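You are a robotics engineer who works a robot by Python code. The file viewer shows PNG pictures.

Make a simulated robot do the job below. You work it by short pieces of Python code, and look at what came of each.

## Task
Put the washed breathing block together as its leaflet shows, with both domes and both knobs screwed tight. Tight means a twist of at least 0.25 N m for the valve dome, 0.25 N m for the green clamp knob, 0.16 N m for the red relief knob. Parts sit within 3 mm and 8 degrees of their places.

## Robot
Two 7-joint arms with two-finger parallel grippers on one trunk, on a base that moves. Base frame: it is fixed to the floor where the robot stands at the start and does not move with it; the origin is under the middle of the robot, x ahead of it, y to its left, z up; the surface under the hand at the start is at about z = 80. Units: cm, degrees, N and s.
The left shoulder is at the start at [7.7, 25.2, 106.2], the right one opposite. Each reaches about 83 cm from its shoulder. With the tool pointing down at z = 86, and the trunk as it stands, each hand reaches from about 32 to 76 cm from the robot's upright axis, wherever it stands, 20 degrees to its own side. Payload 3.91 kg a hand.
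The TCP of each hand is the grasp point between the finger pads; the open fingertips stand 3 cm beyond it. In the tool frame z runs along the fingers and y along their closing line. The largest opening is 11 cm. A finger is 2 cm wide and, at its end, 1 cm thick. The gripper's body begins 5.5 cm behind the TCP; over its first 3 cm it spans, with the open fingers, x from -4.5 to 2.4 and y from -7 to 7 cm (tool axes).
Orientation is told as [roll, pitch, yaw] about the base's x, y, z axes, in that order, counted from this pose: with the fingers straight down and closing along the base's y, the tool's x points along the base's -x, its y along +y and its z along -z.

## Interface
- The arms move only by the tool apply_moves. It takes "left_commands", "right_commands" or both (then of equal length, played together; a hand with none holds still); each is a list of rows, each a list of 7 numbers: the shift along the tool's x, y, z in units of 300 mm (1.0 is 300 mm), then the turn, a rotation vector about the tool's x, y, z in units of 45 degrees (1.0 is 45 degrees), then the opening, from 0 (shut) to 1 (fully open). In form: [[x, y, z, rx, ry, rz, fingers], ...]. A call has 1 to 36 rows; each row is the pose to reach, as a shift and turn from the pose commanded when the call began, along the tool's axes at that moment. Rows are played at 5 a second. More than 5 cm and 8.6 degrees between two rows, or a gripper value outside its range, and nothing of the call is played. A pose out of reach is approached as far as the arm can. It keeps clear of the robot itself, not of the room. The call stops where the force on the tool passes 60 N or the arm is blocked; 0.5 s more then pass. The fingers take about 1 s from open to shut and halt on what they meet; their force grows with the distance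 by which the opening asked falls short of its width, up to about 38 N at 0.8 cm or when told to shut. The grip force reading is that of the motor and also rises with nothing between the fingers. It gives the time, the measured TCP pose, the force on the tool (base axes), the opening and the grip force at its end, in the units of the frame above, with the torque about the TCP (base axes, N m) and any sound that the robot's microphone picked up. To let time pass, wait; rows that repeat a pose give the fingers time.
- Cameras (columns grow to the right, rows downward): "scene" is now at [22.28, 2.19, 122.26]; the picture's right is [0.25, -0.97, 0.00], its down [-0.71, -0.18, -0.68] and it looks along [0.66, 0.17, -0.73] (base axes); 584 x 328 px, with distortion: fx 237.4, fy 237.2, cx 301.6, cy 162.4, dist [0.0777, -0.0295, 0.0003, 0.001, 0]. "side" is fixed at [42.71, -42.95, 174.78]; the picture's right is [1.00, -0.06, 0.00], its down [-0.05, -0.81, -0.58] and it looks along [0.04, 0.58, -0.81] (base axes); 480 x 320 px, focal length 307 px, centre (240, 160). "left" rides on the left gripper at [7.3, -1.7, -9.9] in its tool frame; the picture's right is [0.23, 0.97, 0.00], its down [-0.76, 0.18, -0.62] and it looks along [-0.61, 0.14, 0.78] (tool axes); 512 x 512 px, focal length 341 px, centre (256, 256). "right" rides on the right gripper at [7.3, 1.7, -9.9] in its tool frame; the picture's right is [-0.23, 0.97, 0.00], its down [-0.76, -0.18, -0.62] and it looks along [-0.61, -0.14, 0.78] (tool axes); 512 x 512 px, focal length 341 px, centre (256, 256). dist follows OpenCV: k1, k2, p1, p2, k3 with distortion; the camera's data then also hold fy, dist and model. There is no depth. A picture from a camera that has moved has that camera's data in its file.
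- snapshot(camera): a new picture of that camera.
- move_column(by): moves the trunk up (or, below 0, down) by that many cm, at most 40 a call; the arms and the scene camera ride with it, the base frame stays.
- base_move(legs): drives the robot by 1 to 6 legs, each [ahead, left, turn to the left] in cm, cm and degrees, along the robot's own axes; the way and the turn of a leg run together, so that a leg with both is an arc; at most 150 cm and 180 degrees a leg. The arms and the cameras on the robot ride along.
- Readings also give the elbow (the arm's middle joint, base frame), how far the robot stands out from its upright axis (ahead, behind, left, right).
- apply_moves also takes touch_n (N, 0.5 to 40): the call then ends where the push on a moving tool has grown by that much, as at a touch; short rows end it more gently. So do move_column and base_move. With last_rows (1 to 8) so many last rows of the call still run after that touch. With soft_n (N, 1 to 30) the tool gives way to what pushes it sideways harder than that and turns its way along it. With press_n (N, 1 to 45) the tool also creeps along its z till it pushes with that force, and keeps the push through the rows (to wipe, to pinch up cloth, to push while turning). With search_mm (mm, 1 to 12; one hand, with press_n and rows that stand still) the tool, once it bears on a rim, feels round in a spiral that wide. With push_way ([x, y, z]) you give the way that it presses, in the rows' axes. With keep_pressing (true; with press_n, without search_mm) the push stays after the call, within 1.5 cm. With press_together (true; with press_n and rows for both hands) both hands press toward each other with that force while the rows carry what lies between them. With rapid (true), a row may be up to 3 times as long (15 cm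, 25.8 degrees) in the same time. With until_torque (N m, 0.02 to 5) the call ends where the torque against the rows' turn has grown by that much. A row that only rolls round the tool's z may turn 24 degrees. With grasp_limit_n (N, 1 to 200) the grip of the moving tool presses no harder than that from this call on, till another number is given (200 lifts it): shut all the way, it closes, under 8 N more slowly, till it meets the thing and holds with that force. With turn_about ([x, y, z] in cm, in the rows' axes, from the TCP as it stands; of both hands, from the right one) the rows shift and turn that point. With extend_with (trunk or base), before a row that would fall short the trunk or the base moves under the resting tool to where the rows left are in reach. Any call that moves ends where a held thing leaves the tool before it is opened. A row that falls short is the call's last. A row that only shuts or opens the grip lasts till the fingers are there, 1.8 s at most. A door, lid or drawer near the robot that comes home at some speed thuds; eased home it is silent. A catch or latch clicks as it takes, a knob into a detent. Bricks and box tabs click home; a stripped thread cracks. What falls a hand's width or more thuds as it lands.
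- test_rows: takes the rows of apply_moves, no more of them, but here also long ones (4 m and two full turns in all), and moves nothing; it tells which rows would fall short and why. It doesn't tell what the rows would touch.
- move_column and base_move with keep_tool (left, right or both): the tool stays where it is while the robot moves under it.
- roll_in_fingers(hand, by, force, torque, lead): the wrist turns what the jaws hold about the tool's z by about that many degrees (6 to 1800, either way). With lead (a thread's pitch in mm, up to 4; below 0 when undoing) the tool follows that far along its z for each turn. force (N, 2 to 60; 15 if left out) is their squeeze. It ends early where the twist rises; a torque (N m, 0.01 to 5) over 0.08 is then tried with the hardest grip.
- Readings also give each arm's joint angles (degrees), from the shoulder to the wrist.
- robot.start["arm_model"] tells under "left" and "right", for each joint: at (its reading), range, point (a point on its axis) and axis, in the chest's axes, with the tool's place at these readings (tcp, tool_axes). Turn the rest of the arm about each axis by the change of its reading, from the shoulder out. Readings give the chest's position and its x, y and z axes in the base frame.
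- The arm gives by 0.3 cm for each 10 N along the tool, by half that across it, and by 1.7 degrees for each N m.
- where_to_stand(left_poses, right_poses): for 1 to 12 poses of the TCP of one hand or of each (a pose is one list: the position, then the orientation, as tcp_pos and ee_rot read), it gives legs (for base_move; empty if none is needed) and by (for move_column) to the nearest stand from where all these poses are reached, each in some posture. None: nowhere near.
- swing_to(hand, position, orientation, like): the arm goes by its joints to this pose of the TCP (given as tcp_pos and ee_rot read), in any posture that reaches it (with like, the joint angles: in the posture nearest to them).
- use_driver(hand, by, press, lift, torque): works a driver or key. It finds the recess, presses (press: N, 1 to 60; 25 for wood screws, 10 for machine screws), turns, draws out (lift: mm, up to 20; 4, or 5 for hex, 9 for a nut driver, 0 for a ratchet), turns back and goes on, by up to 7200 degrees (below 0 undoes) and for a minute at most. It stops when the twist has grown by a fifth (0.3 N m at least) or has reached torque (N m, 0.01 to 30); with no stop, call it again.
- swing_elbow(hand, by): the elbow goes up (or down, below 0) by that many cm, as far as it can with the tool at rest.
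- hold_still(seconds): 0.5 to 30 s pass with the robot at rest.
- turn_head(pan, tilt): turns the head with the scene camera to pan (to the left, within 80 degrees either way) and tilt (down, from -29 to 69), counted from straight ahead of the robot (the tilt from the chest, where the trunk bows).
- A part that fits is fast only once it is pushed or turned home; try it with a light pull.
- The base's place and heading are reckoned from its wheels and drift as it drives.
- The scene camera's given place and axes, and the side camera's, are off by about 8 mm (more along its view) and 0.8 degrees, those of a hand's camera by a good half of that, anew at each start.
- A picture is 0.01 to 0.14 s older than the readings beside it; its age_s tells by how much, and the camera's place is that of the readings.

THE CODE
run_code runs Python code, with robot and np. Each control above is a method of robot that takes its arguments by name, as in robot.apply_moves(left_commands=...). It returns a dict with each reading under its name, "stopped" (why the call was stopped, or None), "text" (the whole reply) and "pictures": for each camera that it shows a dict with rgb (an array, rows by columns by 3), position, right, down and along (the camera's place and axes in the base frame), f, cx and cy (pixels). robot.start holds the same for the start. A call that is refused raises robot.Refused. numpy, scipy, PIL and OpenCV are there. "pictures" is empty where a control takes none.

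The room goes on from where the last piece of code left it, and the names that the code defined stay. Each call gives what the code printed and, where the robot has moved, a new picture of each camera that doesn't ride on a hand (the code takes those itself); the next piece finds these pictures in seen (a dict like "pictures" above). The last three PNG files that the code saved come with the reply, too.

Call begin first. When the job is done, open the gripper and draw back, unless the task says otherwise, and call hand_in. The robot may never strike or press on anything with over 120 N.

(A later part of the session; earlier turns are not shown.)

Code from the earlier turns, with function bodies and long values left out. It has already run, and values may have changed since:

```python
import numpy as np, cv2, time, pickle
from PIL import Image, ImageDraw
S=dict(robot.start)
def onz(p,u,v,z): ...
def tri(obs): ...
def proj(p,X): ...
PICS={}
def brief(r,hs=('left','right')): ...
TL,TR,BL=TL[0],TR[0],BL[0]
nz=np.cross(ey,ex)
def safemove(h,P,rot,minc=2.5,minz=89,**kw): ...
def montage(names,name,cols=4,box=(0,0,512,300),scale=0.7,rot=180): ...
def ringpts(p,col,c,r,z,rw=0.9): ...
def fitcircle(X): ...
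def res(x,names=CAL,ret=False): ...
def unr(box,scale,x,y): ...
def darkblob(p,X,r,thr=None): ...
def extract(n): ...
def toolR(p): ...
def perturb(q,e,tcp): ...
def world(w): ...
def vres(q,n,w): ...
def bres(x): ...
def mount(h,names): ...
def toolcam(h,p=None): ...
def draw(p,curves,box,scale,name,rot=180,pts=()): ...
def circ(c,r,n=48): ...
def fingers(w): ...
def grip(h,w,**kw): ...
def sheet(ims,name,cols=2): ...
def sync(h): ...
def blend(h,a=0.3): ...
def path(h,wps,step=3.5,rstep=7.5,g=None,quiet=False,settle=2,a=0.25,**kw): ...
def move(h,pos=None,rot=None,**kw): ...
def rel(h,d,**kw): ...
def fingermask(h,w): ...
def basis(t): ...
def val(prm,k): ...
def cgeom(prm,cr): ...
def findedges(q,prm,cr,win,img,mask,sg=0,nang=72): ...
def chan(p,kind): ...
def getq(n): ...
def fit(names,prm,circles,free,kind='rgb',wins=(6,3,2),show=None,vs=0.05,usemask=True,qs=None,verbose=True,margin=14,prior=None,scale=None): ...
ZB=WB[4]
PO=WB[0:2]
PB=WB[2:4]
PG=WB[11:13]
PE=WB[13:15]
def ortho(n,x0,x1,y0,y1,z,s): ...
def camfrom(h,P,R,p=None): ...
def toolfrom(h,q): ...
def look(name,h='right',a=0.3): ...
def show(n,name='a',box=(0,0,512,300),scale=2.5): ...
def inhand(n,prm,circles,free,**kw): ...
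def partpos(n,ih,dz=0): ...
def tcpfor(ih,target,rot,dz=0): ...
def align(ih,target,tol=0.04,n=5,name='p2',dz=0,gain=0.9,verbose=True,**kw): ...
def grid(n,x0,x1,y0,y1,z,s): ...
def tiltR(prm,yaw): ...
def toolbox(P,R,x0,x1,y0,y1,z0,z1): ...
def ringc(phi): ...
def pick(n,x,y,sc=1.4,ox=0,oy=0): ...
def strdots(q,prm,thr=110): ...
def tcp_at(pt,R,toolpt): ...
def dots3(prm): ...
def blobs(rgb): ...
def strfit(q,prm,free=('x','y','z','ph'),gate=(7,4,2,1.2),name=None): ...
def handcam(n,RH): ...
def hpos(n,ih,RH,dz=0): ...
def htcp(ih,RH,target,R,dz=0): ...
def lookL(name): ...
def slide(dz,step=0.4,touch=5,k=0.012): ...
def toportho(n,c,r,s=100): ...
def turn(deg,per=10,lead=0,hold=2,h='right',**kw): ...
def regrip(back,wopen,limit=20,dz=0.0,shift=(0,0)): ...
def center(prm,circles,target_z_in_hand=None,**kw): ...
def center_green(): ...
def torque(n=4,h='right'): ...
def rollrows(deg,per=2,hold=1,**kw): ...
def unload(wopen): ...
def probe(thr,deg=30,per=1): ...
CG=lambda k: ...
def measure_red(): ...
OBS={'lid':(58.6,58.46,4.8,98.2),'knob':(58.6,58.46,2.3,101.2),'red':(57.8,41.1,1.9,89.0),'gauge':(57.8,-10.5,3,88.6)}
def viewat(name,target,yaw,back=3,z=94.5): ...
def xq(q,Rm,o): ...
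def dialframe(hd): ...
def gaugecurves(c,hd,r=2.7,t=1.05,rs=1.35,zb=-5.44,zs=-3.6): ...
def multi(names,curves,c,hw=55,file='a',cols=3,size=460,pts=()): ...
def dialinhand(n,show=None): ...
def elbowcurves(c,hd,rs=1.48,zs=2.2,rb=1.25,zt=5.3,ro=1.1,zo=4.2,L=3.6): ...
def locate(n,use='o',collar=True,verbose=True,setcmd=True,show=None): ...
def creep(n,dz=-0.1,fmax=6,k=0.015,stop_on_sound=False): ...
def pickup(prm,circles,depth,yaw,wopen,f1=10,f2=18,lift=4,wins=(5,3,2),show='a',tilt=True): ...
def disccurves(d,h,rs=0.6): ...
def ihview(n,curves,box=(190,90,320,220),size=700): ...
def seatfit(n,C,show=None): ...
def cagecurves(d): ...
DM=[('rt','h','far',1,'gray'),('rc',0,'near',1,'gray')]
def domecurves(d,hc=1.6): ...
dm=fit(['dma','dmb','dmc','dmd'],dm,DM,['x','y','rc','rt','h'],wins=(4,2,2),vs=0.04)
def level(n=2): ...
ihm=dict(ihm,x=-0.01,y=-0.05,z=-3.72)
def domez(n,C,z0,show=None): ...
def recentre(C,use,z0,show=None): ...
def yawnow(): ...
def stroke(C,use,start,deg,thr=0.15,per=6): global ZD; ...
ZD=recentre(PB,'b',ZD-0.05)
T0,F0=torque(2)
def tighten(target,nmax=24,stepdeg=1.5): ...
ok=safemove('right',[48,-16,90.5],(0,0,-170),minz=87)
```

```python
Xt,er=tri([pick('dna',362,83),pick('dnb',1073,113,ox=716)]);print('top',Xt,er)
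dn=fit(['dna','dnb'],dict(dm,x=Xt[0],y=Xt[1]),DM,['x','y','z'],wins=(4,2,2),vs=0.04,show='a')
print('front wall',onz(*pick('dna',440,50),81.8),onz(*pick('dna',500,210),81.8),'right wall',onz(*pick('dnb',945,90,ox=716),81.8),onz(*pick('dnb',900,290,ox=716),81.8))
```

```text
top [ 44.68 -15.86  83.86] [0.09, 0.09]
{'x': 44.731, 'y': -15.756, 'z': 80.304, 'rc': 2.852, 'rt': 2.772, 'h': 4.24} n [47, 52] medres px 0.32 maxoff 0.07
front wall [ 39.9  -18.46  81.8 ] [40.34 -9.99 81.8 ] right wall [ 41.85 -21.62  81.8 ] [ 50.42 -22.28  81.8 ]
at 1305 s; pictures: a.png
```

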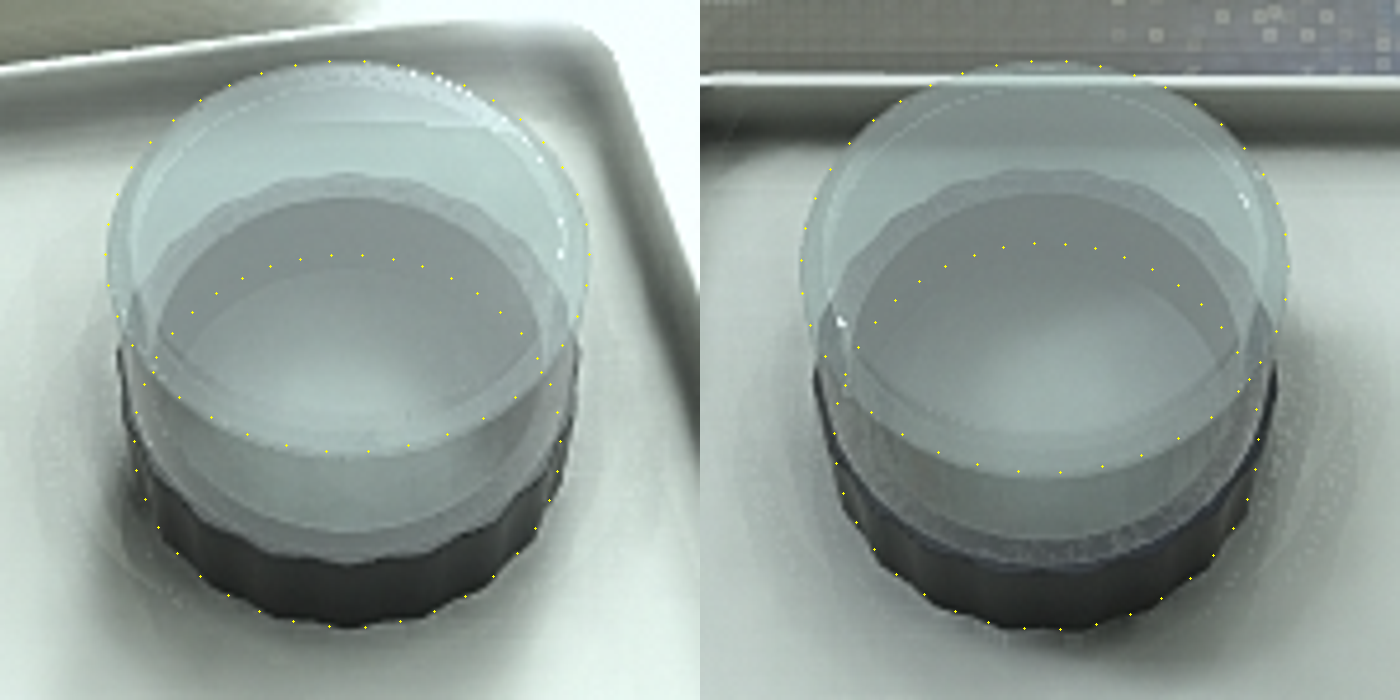

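```python
r=move('right',[dn['x'],dn['y'],90],(0,0,-165),quiet=True,g=7.6/11)
r=move('right',[dn['x'],dn['y'],85.5],quiet=True,step=0.6,touch_n=3)
ih_=pickup(dn,DM,-0.8,-165,7.6,f1=10,f2=18,lift=5,wins=(4,2,2),tilt=False,show='b')
if ih_ and S['right_gripper_width']>5.5:
    r=path('right',[([50,-10,94],(0,0,-120)),([57,4,98],(0,0,-70)),([58,22,100],(0,0,-20)),([54,34,100],(0,0,35)),([PO[0],PO[1],99],(0,0,70))],quiet=True);brief(r,('right',))
    r=move('right',[PO[0],PO[1],94.2],step=0.8,touch_n=4,quiet=True)
    level()
    look('p1');locate('p1',use='o',collar=False)
    ihm=dict(ihm,x=ih_['x'],y=ih_['y'],z=ih_['z'])
    print(partpos('p1',ihm,0),PO)
    q=dict(getq('p1'),rgb=PICS['p1']['rgb'])
    sheet([ihview('p1',domecurves(ihm,ihm['hc']),box=(155,50,365,260)),draw(q,[circ([PO[0],PO[1],88.57],2.275),circ([PO[0],PO[1],ZB],3.636)],(155,50,365,260),700/210,None)],'a')
```

```text
{'x': 44.83, 'y': -15.782, 'z': 80.449, 'rc': 2.852, 'rt': 2.772, 'h': 4.24} n [33] medres px 0.58 maxoff 0.0
{'x': 0.013, 'y': 0.125, 'z': -3.8, 'rc': 2.852, 'rt': 2.772, 'h': 4.24} n [27] medres px 0.5 maxoff 0.0
w 5.83 [-0.4, -0.1, -0.4]
w 5.83 [-0.36, -0.21, -0.42]
{'x': 0.02, 'y': -0.038, 'z': -3.781, 'rc': 2.852, 'rt': 2.772, 'h': 4.24, 'tx': 0, 'ty': 0} n [27] medres px 0.41 maxoff 0.0
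t=1322.9 stopped=None
 right: pos=[48.29, 39.59, 99.24] rot=[0.1, -0.1, 70.0] F=[-0.2, 0.8, -0.9] T=[0.0, -0.03, 0.01] w=5.83 gf=18.4 q=[100.8, 43.0, -75.1, 124.7, -93.5, 100.3, -139.3]
 left_mean force: [-0.18, 0.07, -0.04]
 right_mean force: [-0.59, -0.03, -0.23]
 right joints allow a turn about the tool's z of: [310.0, -30.0]
level [ 0.1 -0.1 69.9]
{'x': 47.896, 'y': 39.796, 'z': 84.669} n [46] medres px 0.07 maxoff 0.0
locate [[ 0.1  -0.09  0.15]]
[48.22 39.59 90.69] [48.  39.7]
at 1325 s; pictures: scene, side, b.png, a.png
```

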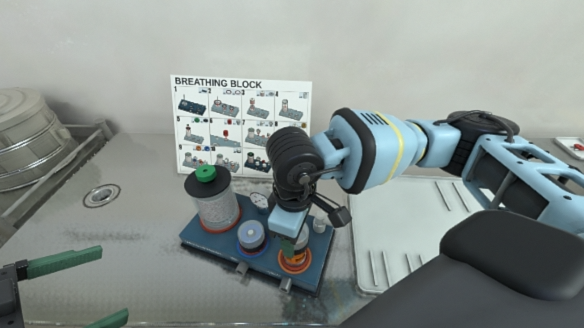

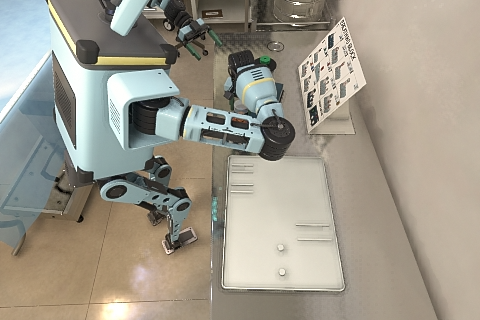

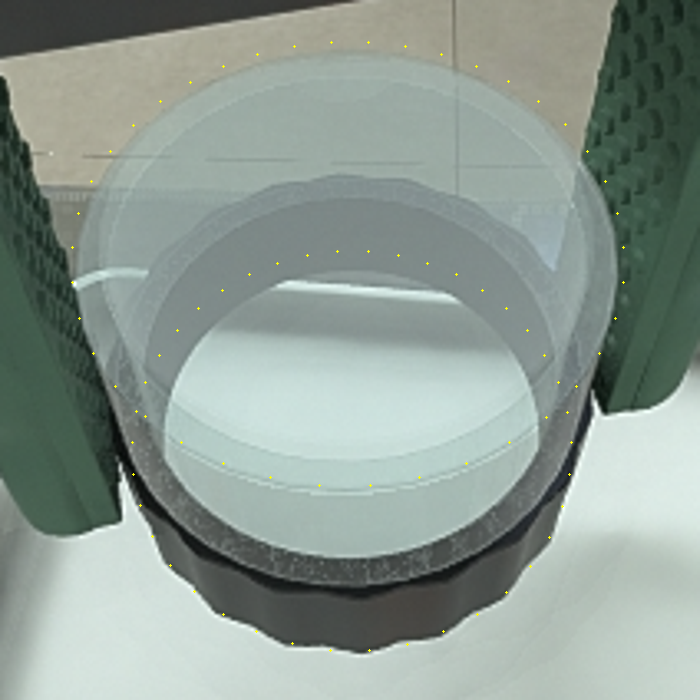

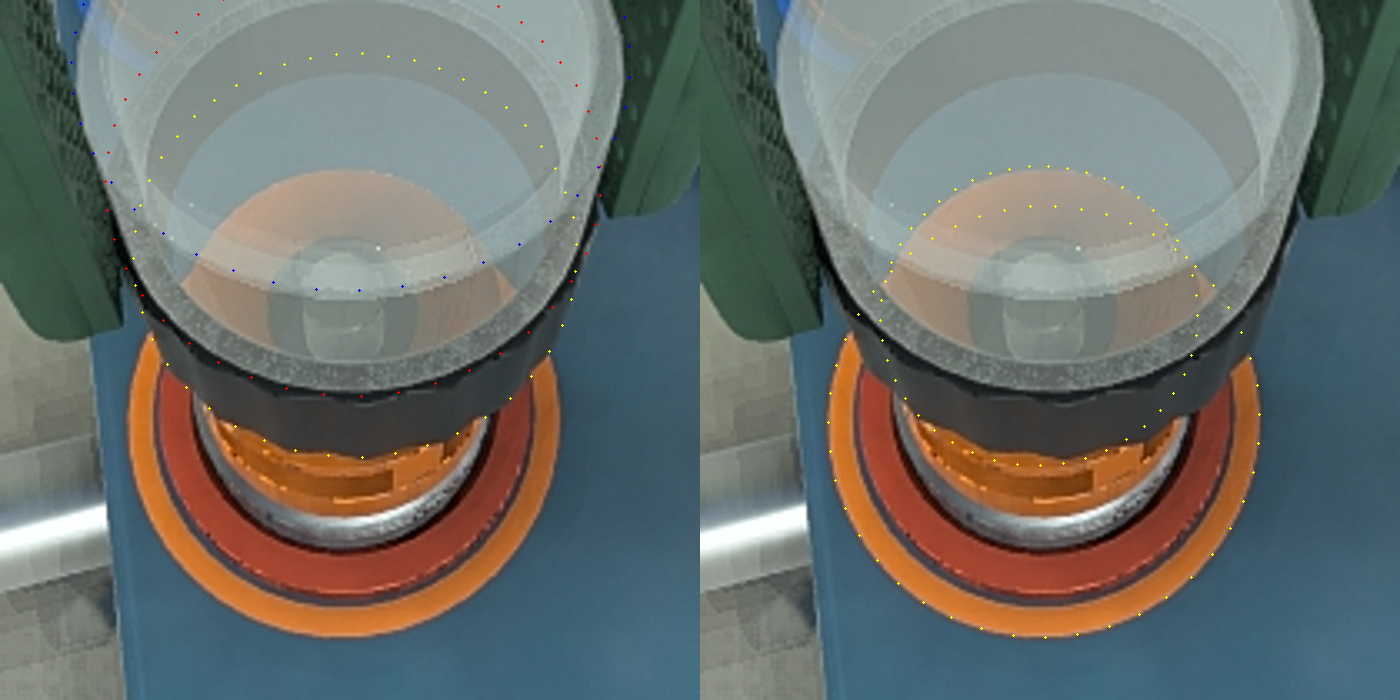

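```python
DM3=[('rt','h','far',0,'rgb'),('rc',0,'near',1,'gray'),('ri',0,'far',-1,'gray'),('ri','hc','near',-1,'gray'),('ri','hc','far',1,'gray')]
ih2=inhand('ih',dict(ihm,x=0.08,z=-3.95,ri=2.48,hc=1.94),DM3,['x','y','z','ri','hc'],wins=(4,2,2),show='a',prior=dict(ri=0.1,hc=0.1))
ih3=inhand('p1',dict(ih2),[('rt','h','far',-1,'gray'),('ri',0,'far',-1,'gray'),('ri','hc','far',1,'gray'),('rc',0,'near',1,'gray')],['x','y','z'],wins=(3,2,2),show='b')
```

```text
{'x': 0.097, 'y': -0.044, 'z': -4.078, 'rc': 2.852, 'rt': 2.772, 'h': 4.24, 'tx': 0, 'ty': 0, 'ri': 2.465, 'hc': 1.918} n [124] medres px 0.24 maxoff 0.0
{'x': 0.057, 'y': -0.061, 'z': -4.001, 'rc': 2.852, 'rt': 2.772, 'h': 4.24, 'tx': 0, 'ty': 0, 'ri': 2.465, 'hc': 1.918} n [98] medres px 0.4 maxoff 0.0
at 1325 s; pictures: a.png, b.png
```

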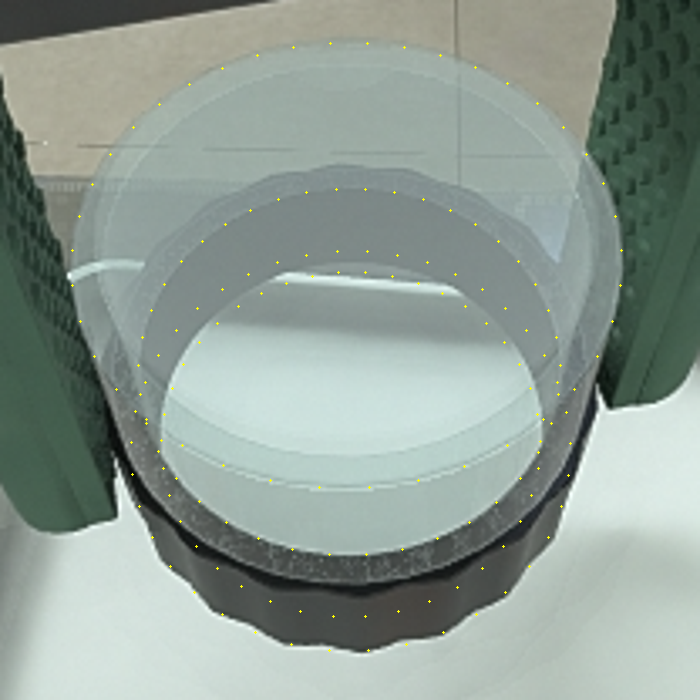

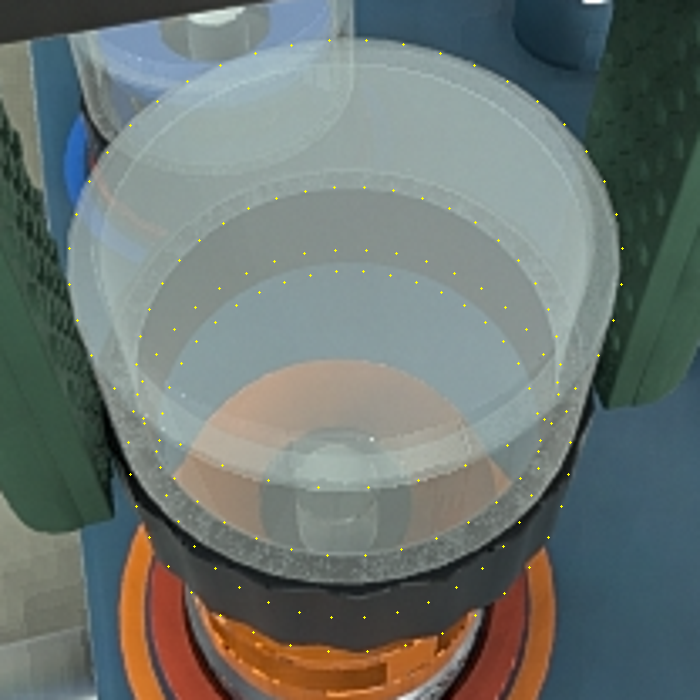

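```python
ihm=dict(ihm,x=0.07,y=-0.05,z=-4.02)
T=np.array([PO[0],PO[1],89.2])
e=partpos('p1',ihm,0)-T
rel('right',-e,step=0.3,quiet=True,a=0,touch_n=3)
align(ihm,T,use='o',collar=False,n=4,tol=0.06)
r=rel('right',[0,0,-2.4],step=0.15,touch_n=2.8,a=0,settle=3)
look('p2',a=0);locate('p2',use='o',collar=False,verbose=False);e=partpos('p2',ihm,0)-[PO[0],PO[1],0];print(e)
if not r['stopped']:
    rel('right',[-e[0],-e[1],0],quiet=True,a=0)
    r,h=creep(14,-0.1,fmax=2.0)
look('p2',a=0);locate('p2',use='o',collar=False,setcmd=False,show='a');print(partpos('p2',ihm,0)-[PO[0],PO[1],0])
lookL('L5');show('L5','c',box=(100,0,220,120),scale=6)
```

```text
align 0 [-0.11  0.06  0.02] rpy [ 0.06 -0.12 69.94]
align 1 [-0.01 -0.04 -0.01] rpy [ 0.02 -0.11 69.93]
t=1331.7 stopped=None
 right: pos=[47.85, 39.79, 90.72] rot=[0.1, -0.1, 69.9] F=[0.5, -0.7, -0.2] T=[0.0, 0.02, 0.03] w=5.83 gf=18.4 q=[92.0, 42.8, -81.2, 123.0, -105.8, 93.4, -141.0]
 left_mean force: [-0.27, 0.08, -0.29]
 right_mean force: [-0.11, -0.02, -0.47]
 right joints allow a turn about the tool's z of: [320.0, -30.0]
[-0.02  0.12 86.73]
[47.94, 39.58, 90.68] [ 0.32 -0.1  -0.44] [-0.03, 0.04, 0.0] 
[47.96, 39.64, 90.62] [ 0.06 -0.17 -0.22] [0.01, 0.05, 0.02] 
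[47.85, 39.63, 90.42] [ 0.05  0.14 -0.29] [0.03, 0.02, 0.0] 
[47.9, 39.62, 90.36] [-0.12  0.09 -0.33] [-0.01, 0.0, 0.01] 
[47.89, 39.59, 90.15] [-0.08 -0.17 -0.39] [-0.05, -0.02, 0.03] 
[47.9, 39.68, 89.98] [ 0.31  0.05 -0.15] [0.01, 0.02, -0.03] 
[47.9, 39.69, 89.99] [-0.14 -0.1  -0.33] [0.01, -0.01, -0.01] 
[48.0, 39.82, 89.95] [-0.38 -0.14 -0.61] [-0.01, 0.05, -0.02] 
[48.0, 39.82, 89.95] [-0.06 -0.38  2.33] [-0.06, 0.04, 0.02] 
{'x': 48.013, 'y': 39.734, 'z': 84.674} n [33] medres px 0.07 maxoff 0.0
locate [[-0.01 -0.03  0.15]]
[-0.02 -0.03 85.98]
at 1341 s; pictures: scene, side, a.png, c.png
```

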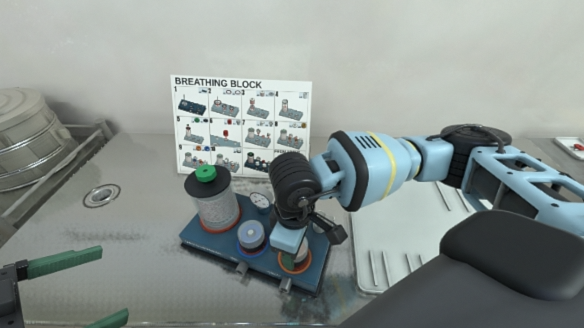

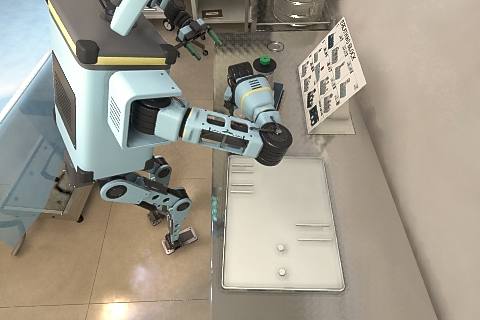

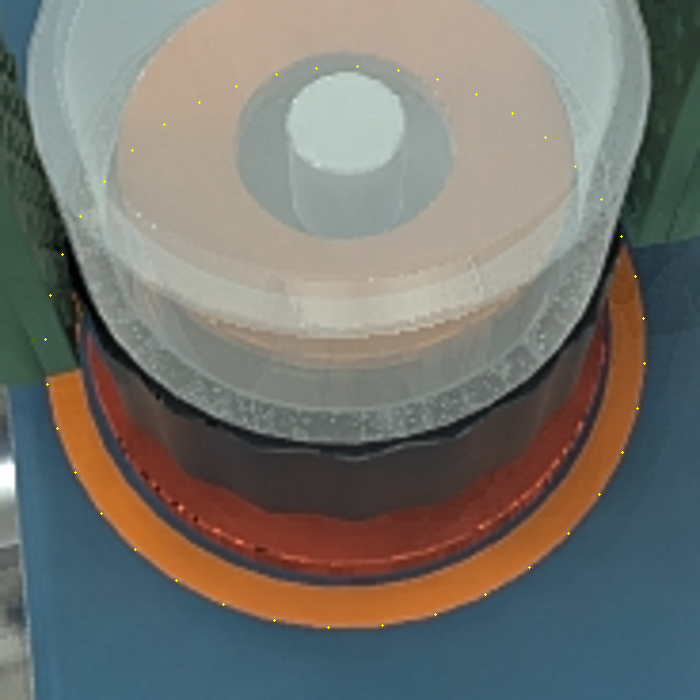

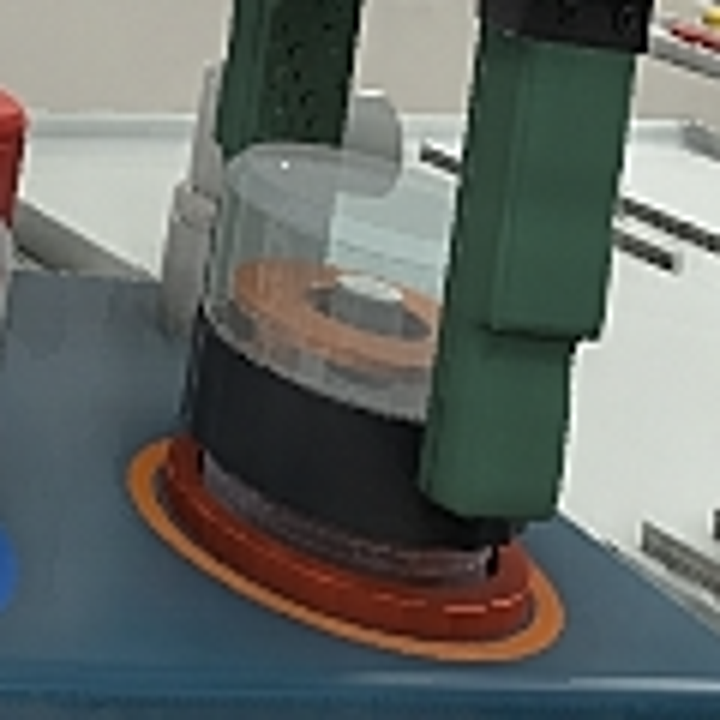

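```python
r=turn(120,per=6,press_n=3,until_torque=0.15,hold=1)
ZD=85.98
for k in range(2):
    if r['stopped']: break
    r=stroke(PO,'o',70,210,thr=0.15,per=6);ZD-=0.05
lookL('L5');show('L5','c',box=(100,0,220,120),scale=6)
```

```text
t=1344.9 stopped=None
 right: pos=[47.81, 39.83, 89.86] rot=[0.0, 0.4, -50.0] F=[1.2, 4.7, 1.6] T=[0.0, 0.11, 0.05] w=5.83 gf=17.9 q=[80.4, 41.0, -69.3, 122.8, -111.2, 100.7, -24.4]
 right joints allow a turn about the tool's z of: [200.0, -150.0]
dome z 85.896 err [-0.02 -0.03 -0.02] rpy [ 0.2 -0.2 69.8]
t=1357.9 stopped=None
 right: pos=[48.06, 39.89, 89.4] rot=[0.3, 0.2, -140.1] F=[0.0, -0.5, 2.7] T=[-0.02, 0.05, 0.02] w=5.74 gf=17.8 q=[68.9, 36.3, -56.5, 122.4, -118.4, 110.4, 60.9]
 right joints allow a turn about the tool's z of: [110.0, -240.0]
dome z 85.735 err [0.02 0.02 0.05] rpy [-0.  -0.2 69.8]
t=1371.4 stopped=None
 right: pos=[47.87, 39.72, 89.16] rot=[0.1, 0.3, -140.0] F=[-0.3, -4.0, 2.9] T=[-0.01, 0.04, 0.02] w=5.73 gf=17.8 q=[73.8, 38.5, -62.2, 122.5, -115.4, 106.1, 63.2]
 right joints allow a turn about the tool's z of: [110.0, -240.0]
at 1371 s; pictures: scene, side, c.png
```

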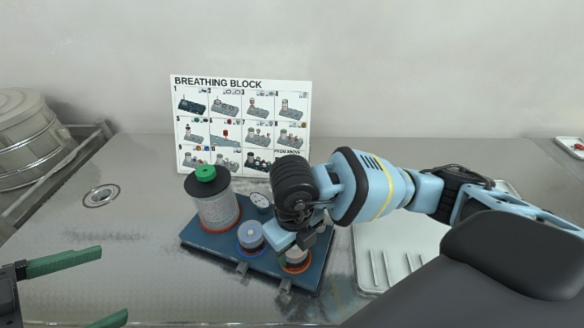

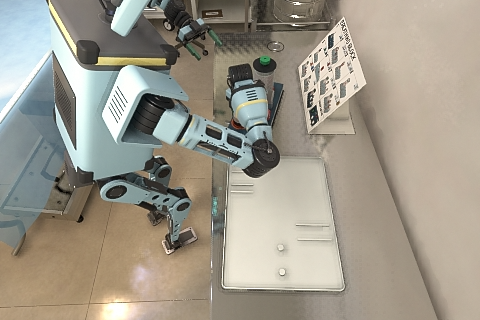

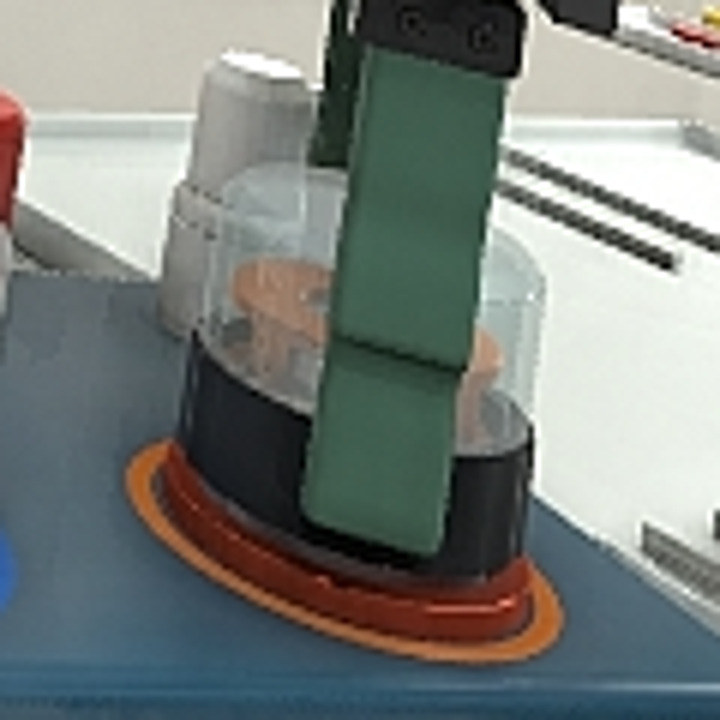

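```python
for deg,per in((200,6),(140,4),(105,3),(105,3)):
    r=stroke(PO,'o',70,deg,thr=0.15,per=per);ZD-=0.02
    if r['stopped']: break
print(yawnow())
lookL('L5');show('L5','c',box=(100,0,220,120),scale=6)
```

```text
dome z 85.59 err [-0.03  0.01 -0.  ] rpy [ 0.1 -0.2 69.9]
t=1385.6 stopped=None
 right: pos=[47.88, 39.67, 89.12] rot=[0.2, 0.1, -129.8] F=[-2.2, -3.2, 3.0] T=[-0.06, -0.01, 0.03] w=5.83 gf=18.4 q=[76.7, 39.8, -66.0, 122.4, -114.0, 103.3, 54.1]
 right joints allow a turn about the tool's z of: [120.0, -230.0]
dome z 85.453 err [ 0.02  0.04 -0.05] rpy [ 0.2 -0.2 69.9]
t=1398.6 stopped=None
 right: pos=[48.0, 39.68, 89.04] rot=[0.2, -0.1, -70.1] F=[-0.1, -2.6, 3.0] T=[-0.03, 0.06, 0.04] w=5.8 gf=18.0 q=[81.1, 41.2, -71.5, 122.2, -112.0, 99.4, -4.2]
 right joints allow a turn about the tool's z of: [180.0, -170.0]
dome z 85.349 err [-0.02  0.03 -0.03] rpy [ 0.1 -0.1 69.8]
t=1411.4 stopped=None
 right: pos=[47.88, 39.77, 88.84] rot=[0.1, -0.1, -35.1] F=[0.3, -2.9, 3.4] T=[-0.03, 0.06, 0.05] w=5.78 gf=17.9 q=[82.5, 41.5, -73.2, 122.1, -111.3, 98.1, -38.7]
 right joints allow a turn about the tool's z of: [220.0, -140.0]
dome z 85.287 err [-0.    0.05 -0.07] rpy [ 0.1 -0.3 70.1]
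t=1423.0 stopped=stopped in row 29 (right hand): the torque grew by the amount asked; the commanded pose is now the measured one
 right: pos=[48.04, 39.72, 88.75] rot=[0.1, -0.3, -14.7] F=[-0.3, -1.0, -1.1] T=[0.06, 0.03, -0.14] w=5.78 gf=17.6 q=[83.0, 41.7, -74.1, 122.2, -111.3, 97.5, -59.0]
 right joints allow a turn about the tool's z of: [240.0, -110.0]
 stopped in row 29 (right hand): the torque grew by the amount asked; the commanded pose is now the measured one
-14.700000000000001
at 1423 s; pictures: scene, side, c.png
```

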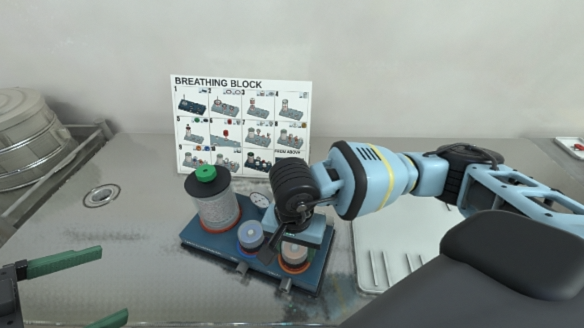

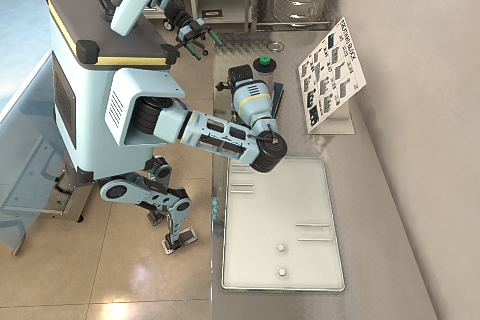

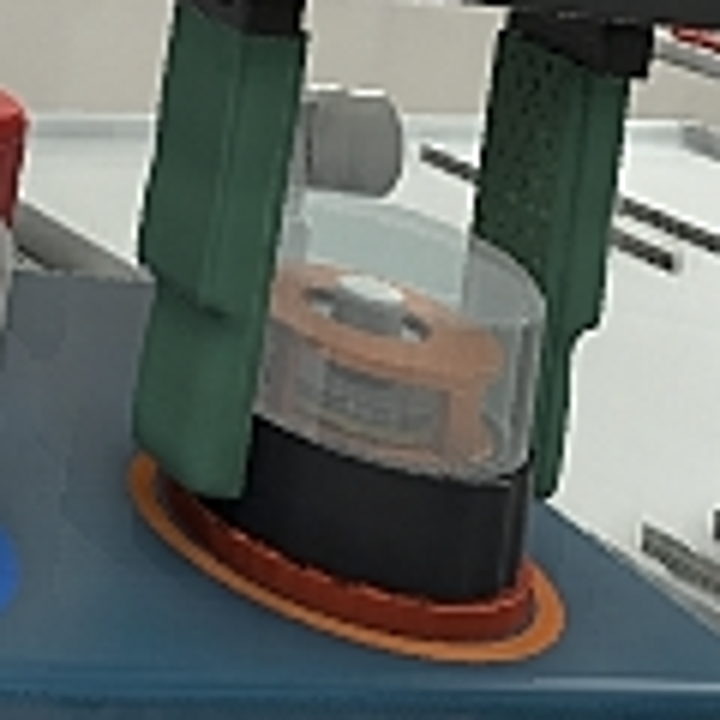

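```python
regrip((60-yawnow())%360,7.0,dz=0.1)
ZD=recentre(PO,'o',ZD-0.03)
grip('right',0,grasp_limit_n=200);T0,F0=torque(2);print(T0,F0)
v=tighten(0.32,nmax=20)
print(unload(7.0))
r=rollrows(1.2,hold=0);print(r['right_ft_torque'],r['right_wrist_force'],S['right_joint angles'][6],r.get('heard') or '')
```

```text
dome z 85.225 err [ 0.06 -0.    0.04] rpy [-0.2 -0.1 60.6]
[0.   0.04 0.03] [-2.64  0.24 -0.09]
[0.01, -0.12, 0.18] [-2.5, -0.3, -0.1] -131.7 
[-0.03, 0.01, 0.2] [-2.2, 0.0, -0.1] -130.1 
[-0.18, 0.03, 0.19] [-0.9, 0.3, -0.1] -128.4 
[-0.06, 0.05, 0.23] [-0.9, 0.2, 0.6] -126.9 
[-0.04, 0.14, 0.24] [0.8, 1.0, 0.1] -125.7 
[-0.01, 0.02, 0.25] [-0.8, 2.2, -0.8] -124.1 
[0.0, 0.0, 0.29] [0.3, 3.6, 0.0] -122.7 
[-0.07, 0.06, 0.28] [0.1, 2.6, 0.4] -121.2 
[0.01, -0.03, 0.33] [0.0, 3.5, 0.2] -119.7 
[0.01, -0.01, 0.3] [0.0, 0.7, 0.7] -118.3 
[-0.21, -0.08, 0.26] [-0.3, 0.9, -2.4] -116.5 
[-0.08, -0.17, 0.36] [-0.3, 0.5, 0.2] -115.6 
[0.03, 0.15, 0.42] [-0.2, 0.9, -0.7] -114.2 
0.08
[0.26, 0.28, 0.51] [1.0, 0.5, -0.5] -113.0
at 1438 s; pictures: scene, side
```

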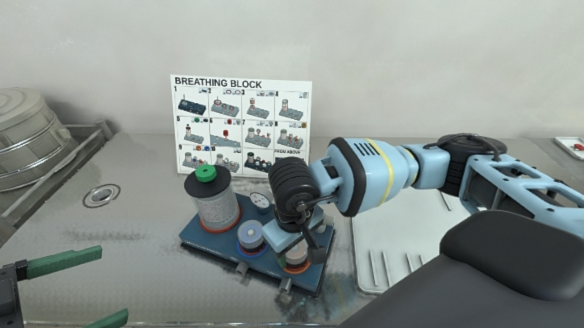

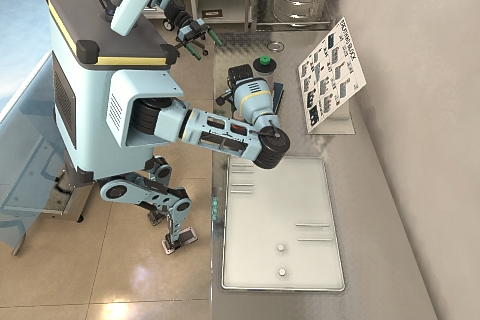

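```python
r=grip('right',7.2,grasp_limit_n=18);print(r.get('heard'))
r=rel('right',[0,0,7],step=0.8,quiet=True,touch_n=6)
look('fO');locate('fO',use='o',collar=False,verbose=False);print('dome z',domez('fO',PO,85.2))
r=path('right',[([50,41,104],(0,0,20)),([52,47,107],(0,0,-19.4))],quiet=True,g=1.0)
look('F1');print(locate('F1',use='ob',collar=False,verbose=False))
r=move('right',[55,36,103],(0,0,70),quiet=True);look('F2');print(locate('F2',use='ob',collar=False,verbose=False))
lookL('L5');show('L5','c',box=(100,0,460,290),scale=3)
montage(['F1','F2'],'a',cols=1,scale=2.2)
cs=gaugecurves((PG[0],PG[1],ZB+5.25),160.6,r=2.8,t=0.97,rs=1.5,zb=-5.25)+elbowcurves((PE[0],PE[1],ZB),-109.4,rb=1.22,zt=5.15,L=3.06,zo=4.14)
ims=[]
for n in('F1','F2'):
    q=dict(getq(n),rgb=PICS[n]['rgb'])
    for c in((PG[0],PG[1],89),(PE[0],PE[1]-0.7,88)):
        u,v=proj(q,c)[0].astype(int);ims.append(draw(q,cs,(u-55,v-55,u+55,v+55),4.5,None))
sheet(ims,'b',2)
```

```text
None
dome z 85.16986664454106
[ 0.06 -0.09 -0.09]
[-0.11  0.06  0.05]
at 1447 s; pictures: scene, side, c.png, a.png, b.png
```

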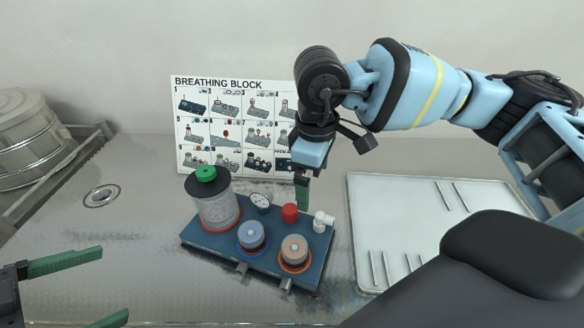

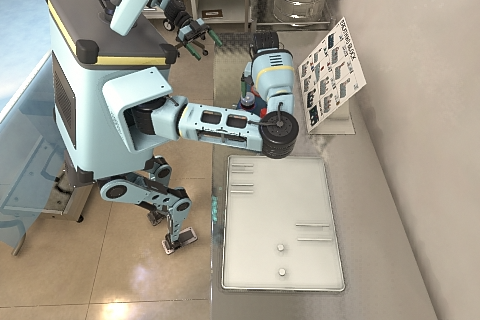

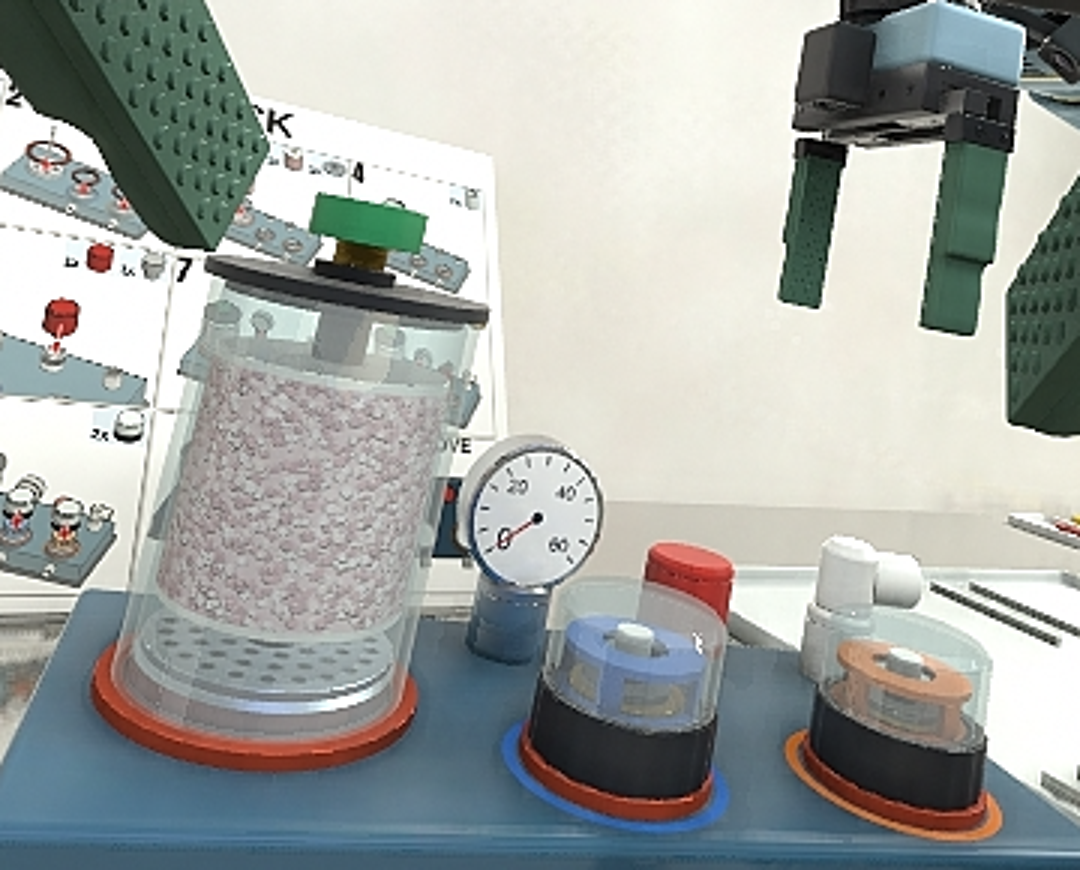

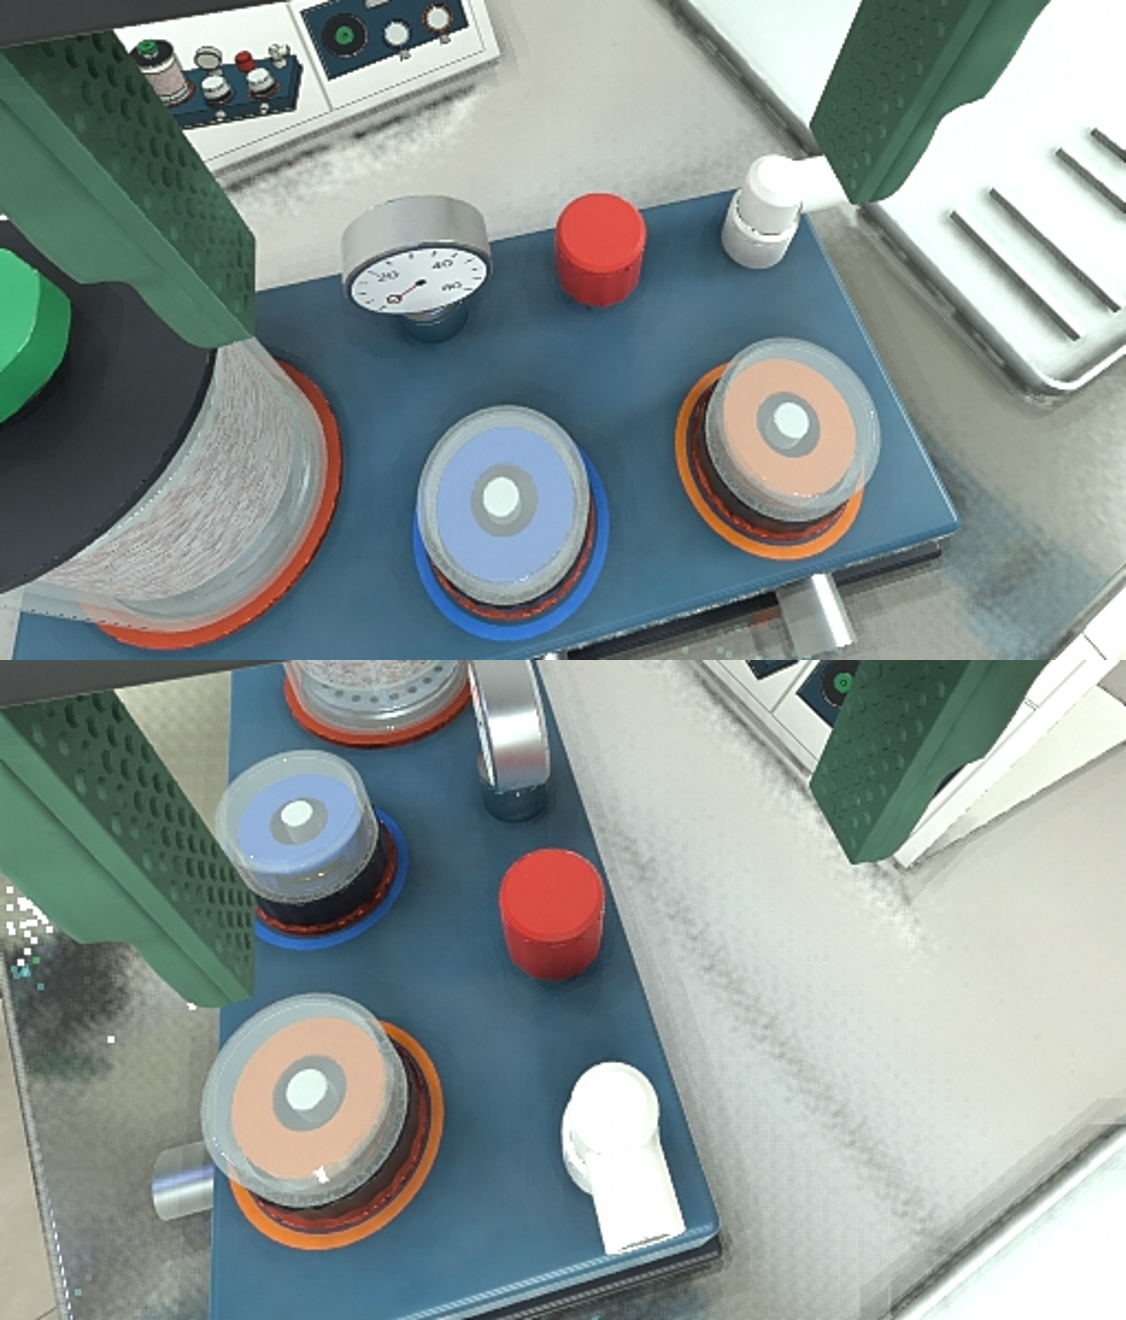

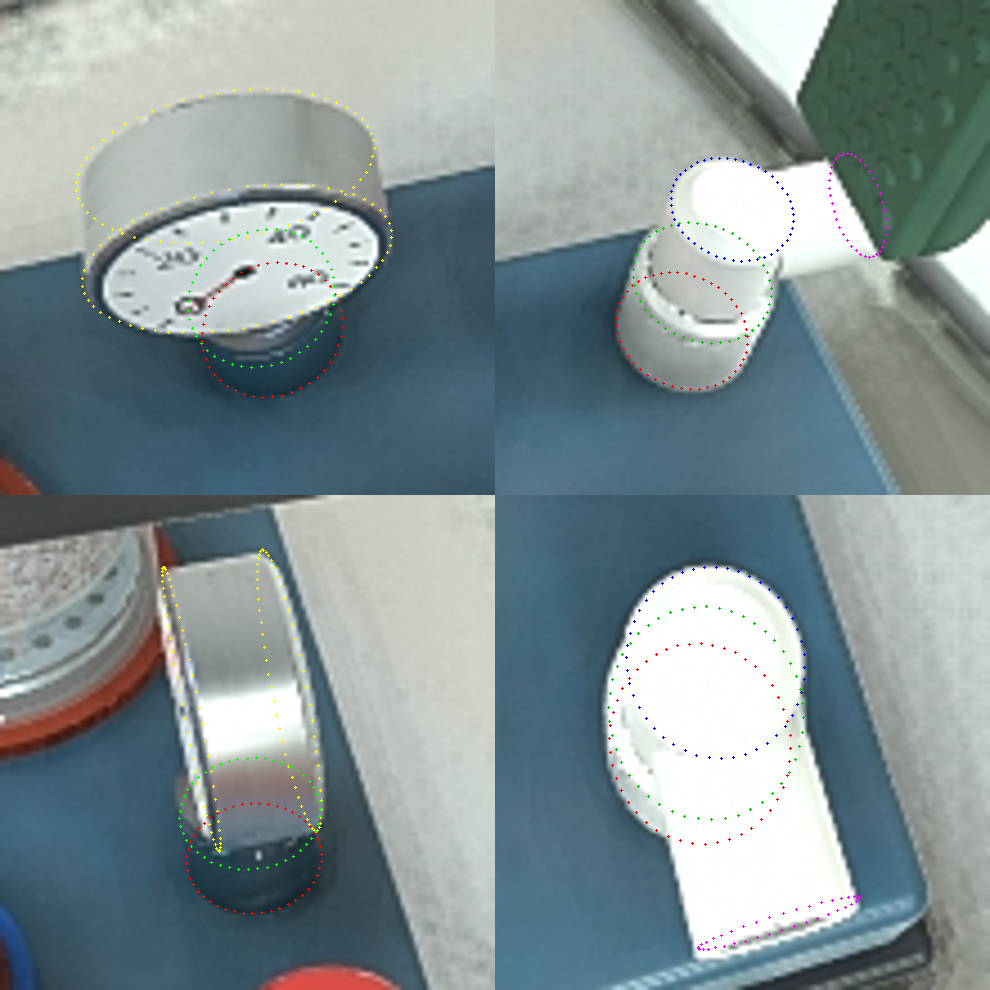

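```python
ims=[]
def cr(n,box,sc):
    im=Image.fromarray(PICS[n]['rgb']).rotate(180).crop(box);return im.resize((int(im.width*sc),int(im.height*sc)),Image.BICUBIC)
ims=[cr('lf4',(115,295,265,460),4.2),cr('lf4',(245,340,435,510),4.0),cr('lf2',(195,285,360,440),4.2),cr('lf3',(250,330,430,510),3.8)]
sheet(ims,'a',2)
```

```text
at 1447 s; pictures: a.png
```

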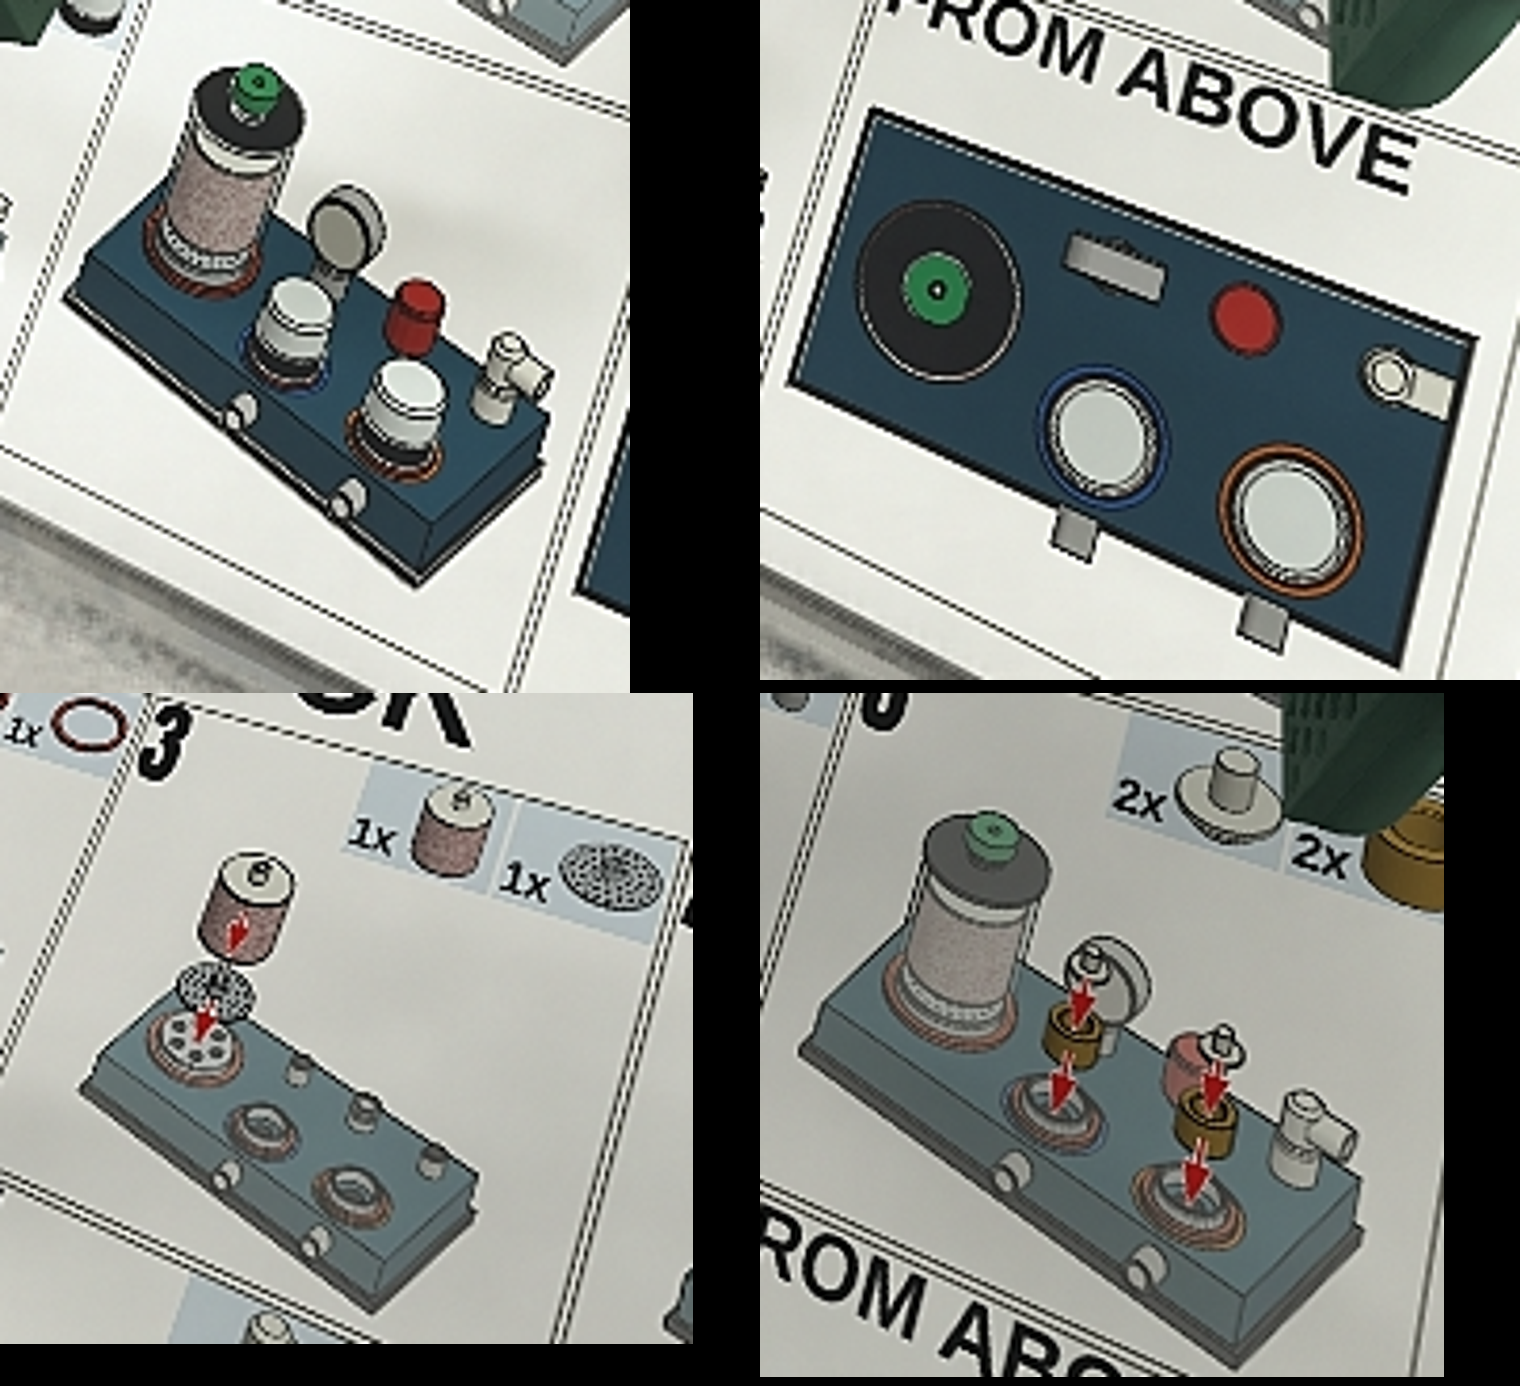

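```python
ims=[cr('lf4',(180,330,215,370),14),cr('lf4',(315,390,355,425),14),cr('lf2',(265,425,315,475),11),cr('lf3',(185,325,220,365),14),cr('lf3',(235,300,280,345),12),cr('lf5',(405,375,445,425),11)]
sheet(ims,'a',3)
print({n:(PICS[n]['cam'],np.round(PICS[n]['position'],1)) for n in('lf1','lf2','lf3','lf4','lf5')});print(TL,nz)
```

```text
{'lf1': ('left', array([ 50.6,  45.2, 115.3])), 'lf2': ('left', array([ 65.3,  45.4, 109.6])), 'lf3': ('left', array([ 63.6,  42.3, 104.2])), 'lf4': ('left', array([ 61.2,  43.1, 100.2])), 'lf5': ('left', array([ 63. ,  45.1, 104.1]))}
[ 93.17  76.59 106.03] [-0.85  0.08  0.51]
at 1447 s; pictures: a.png
```

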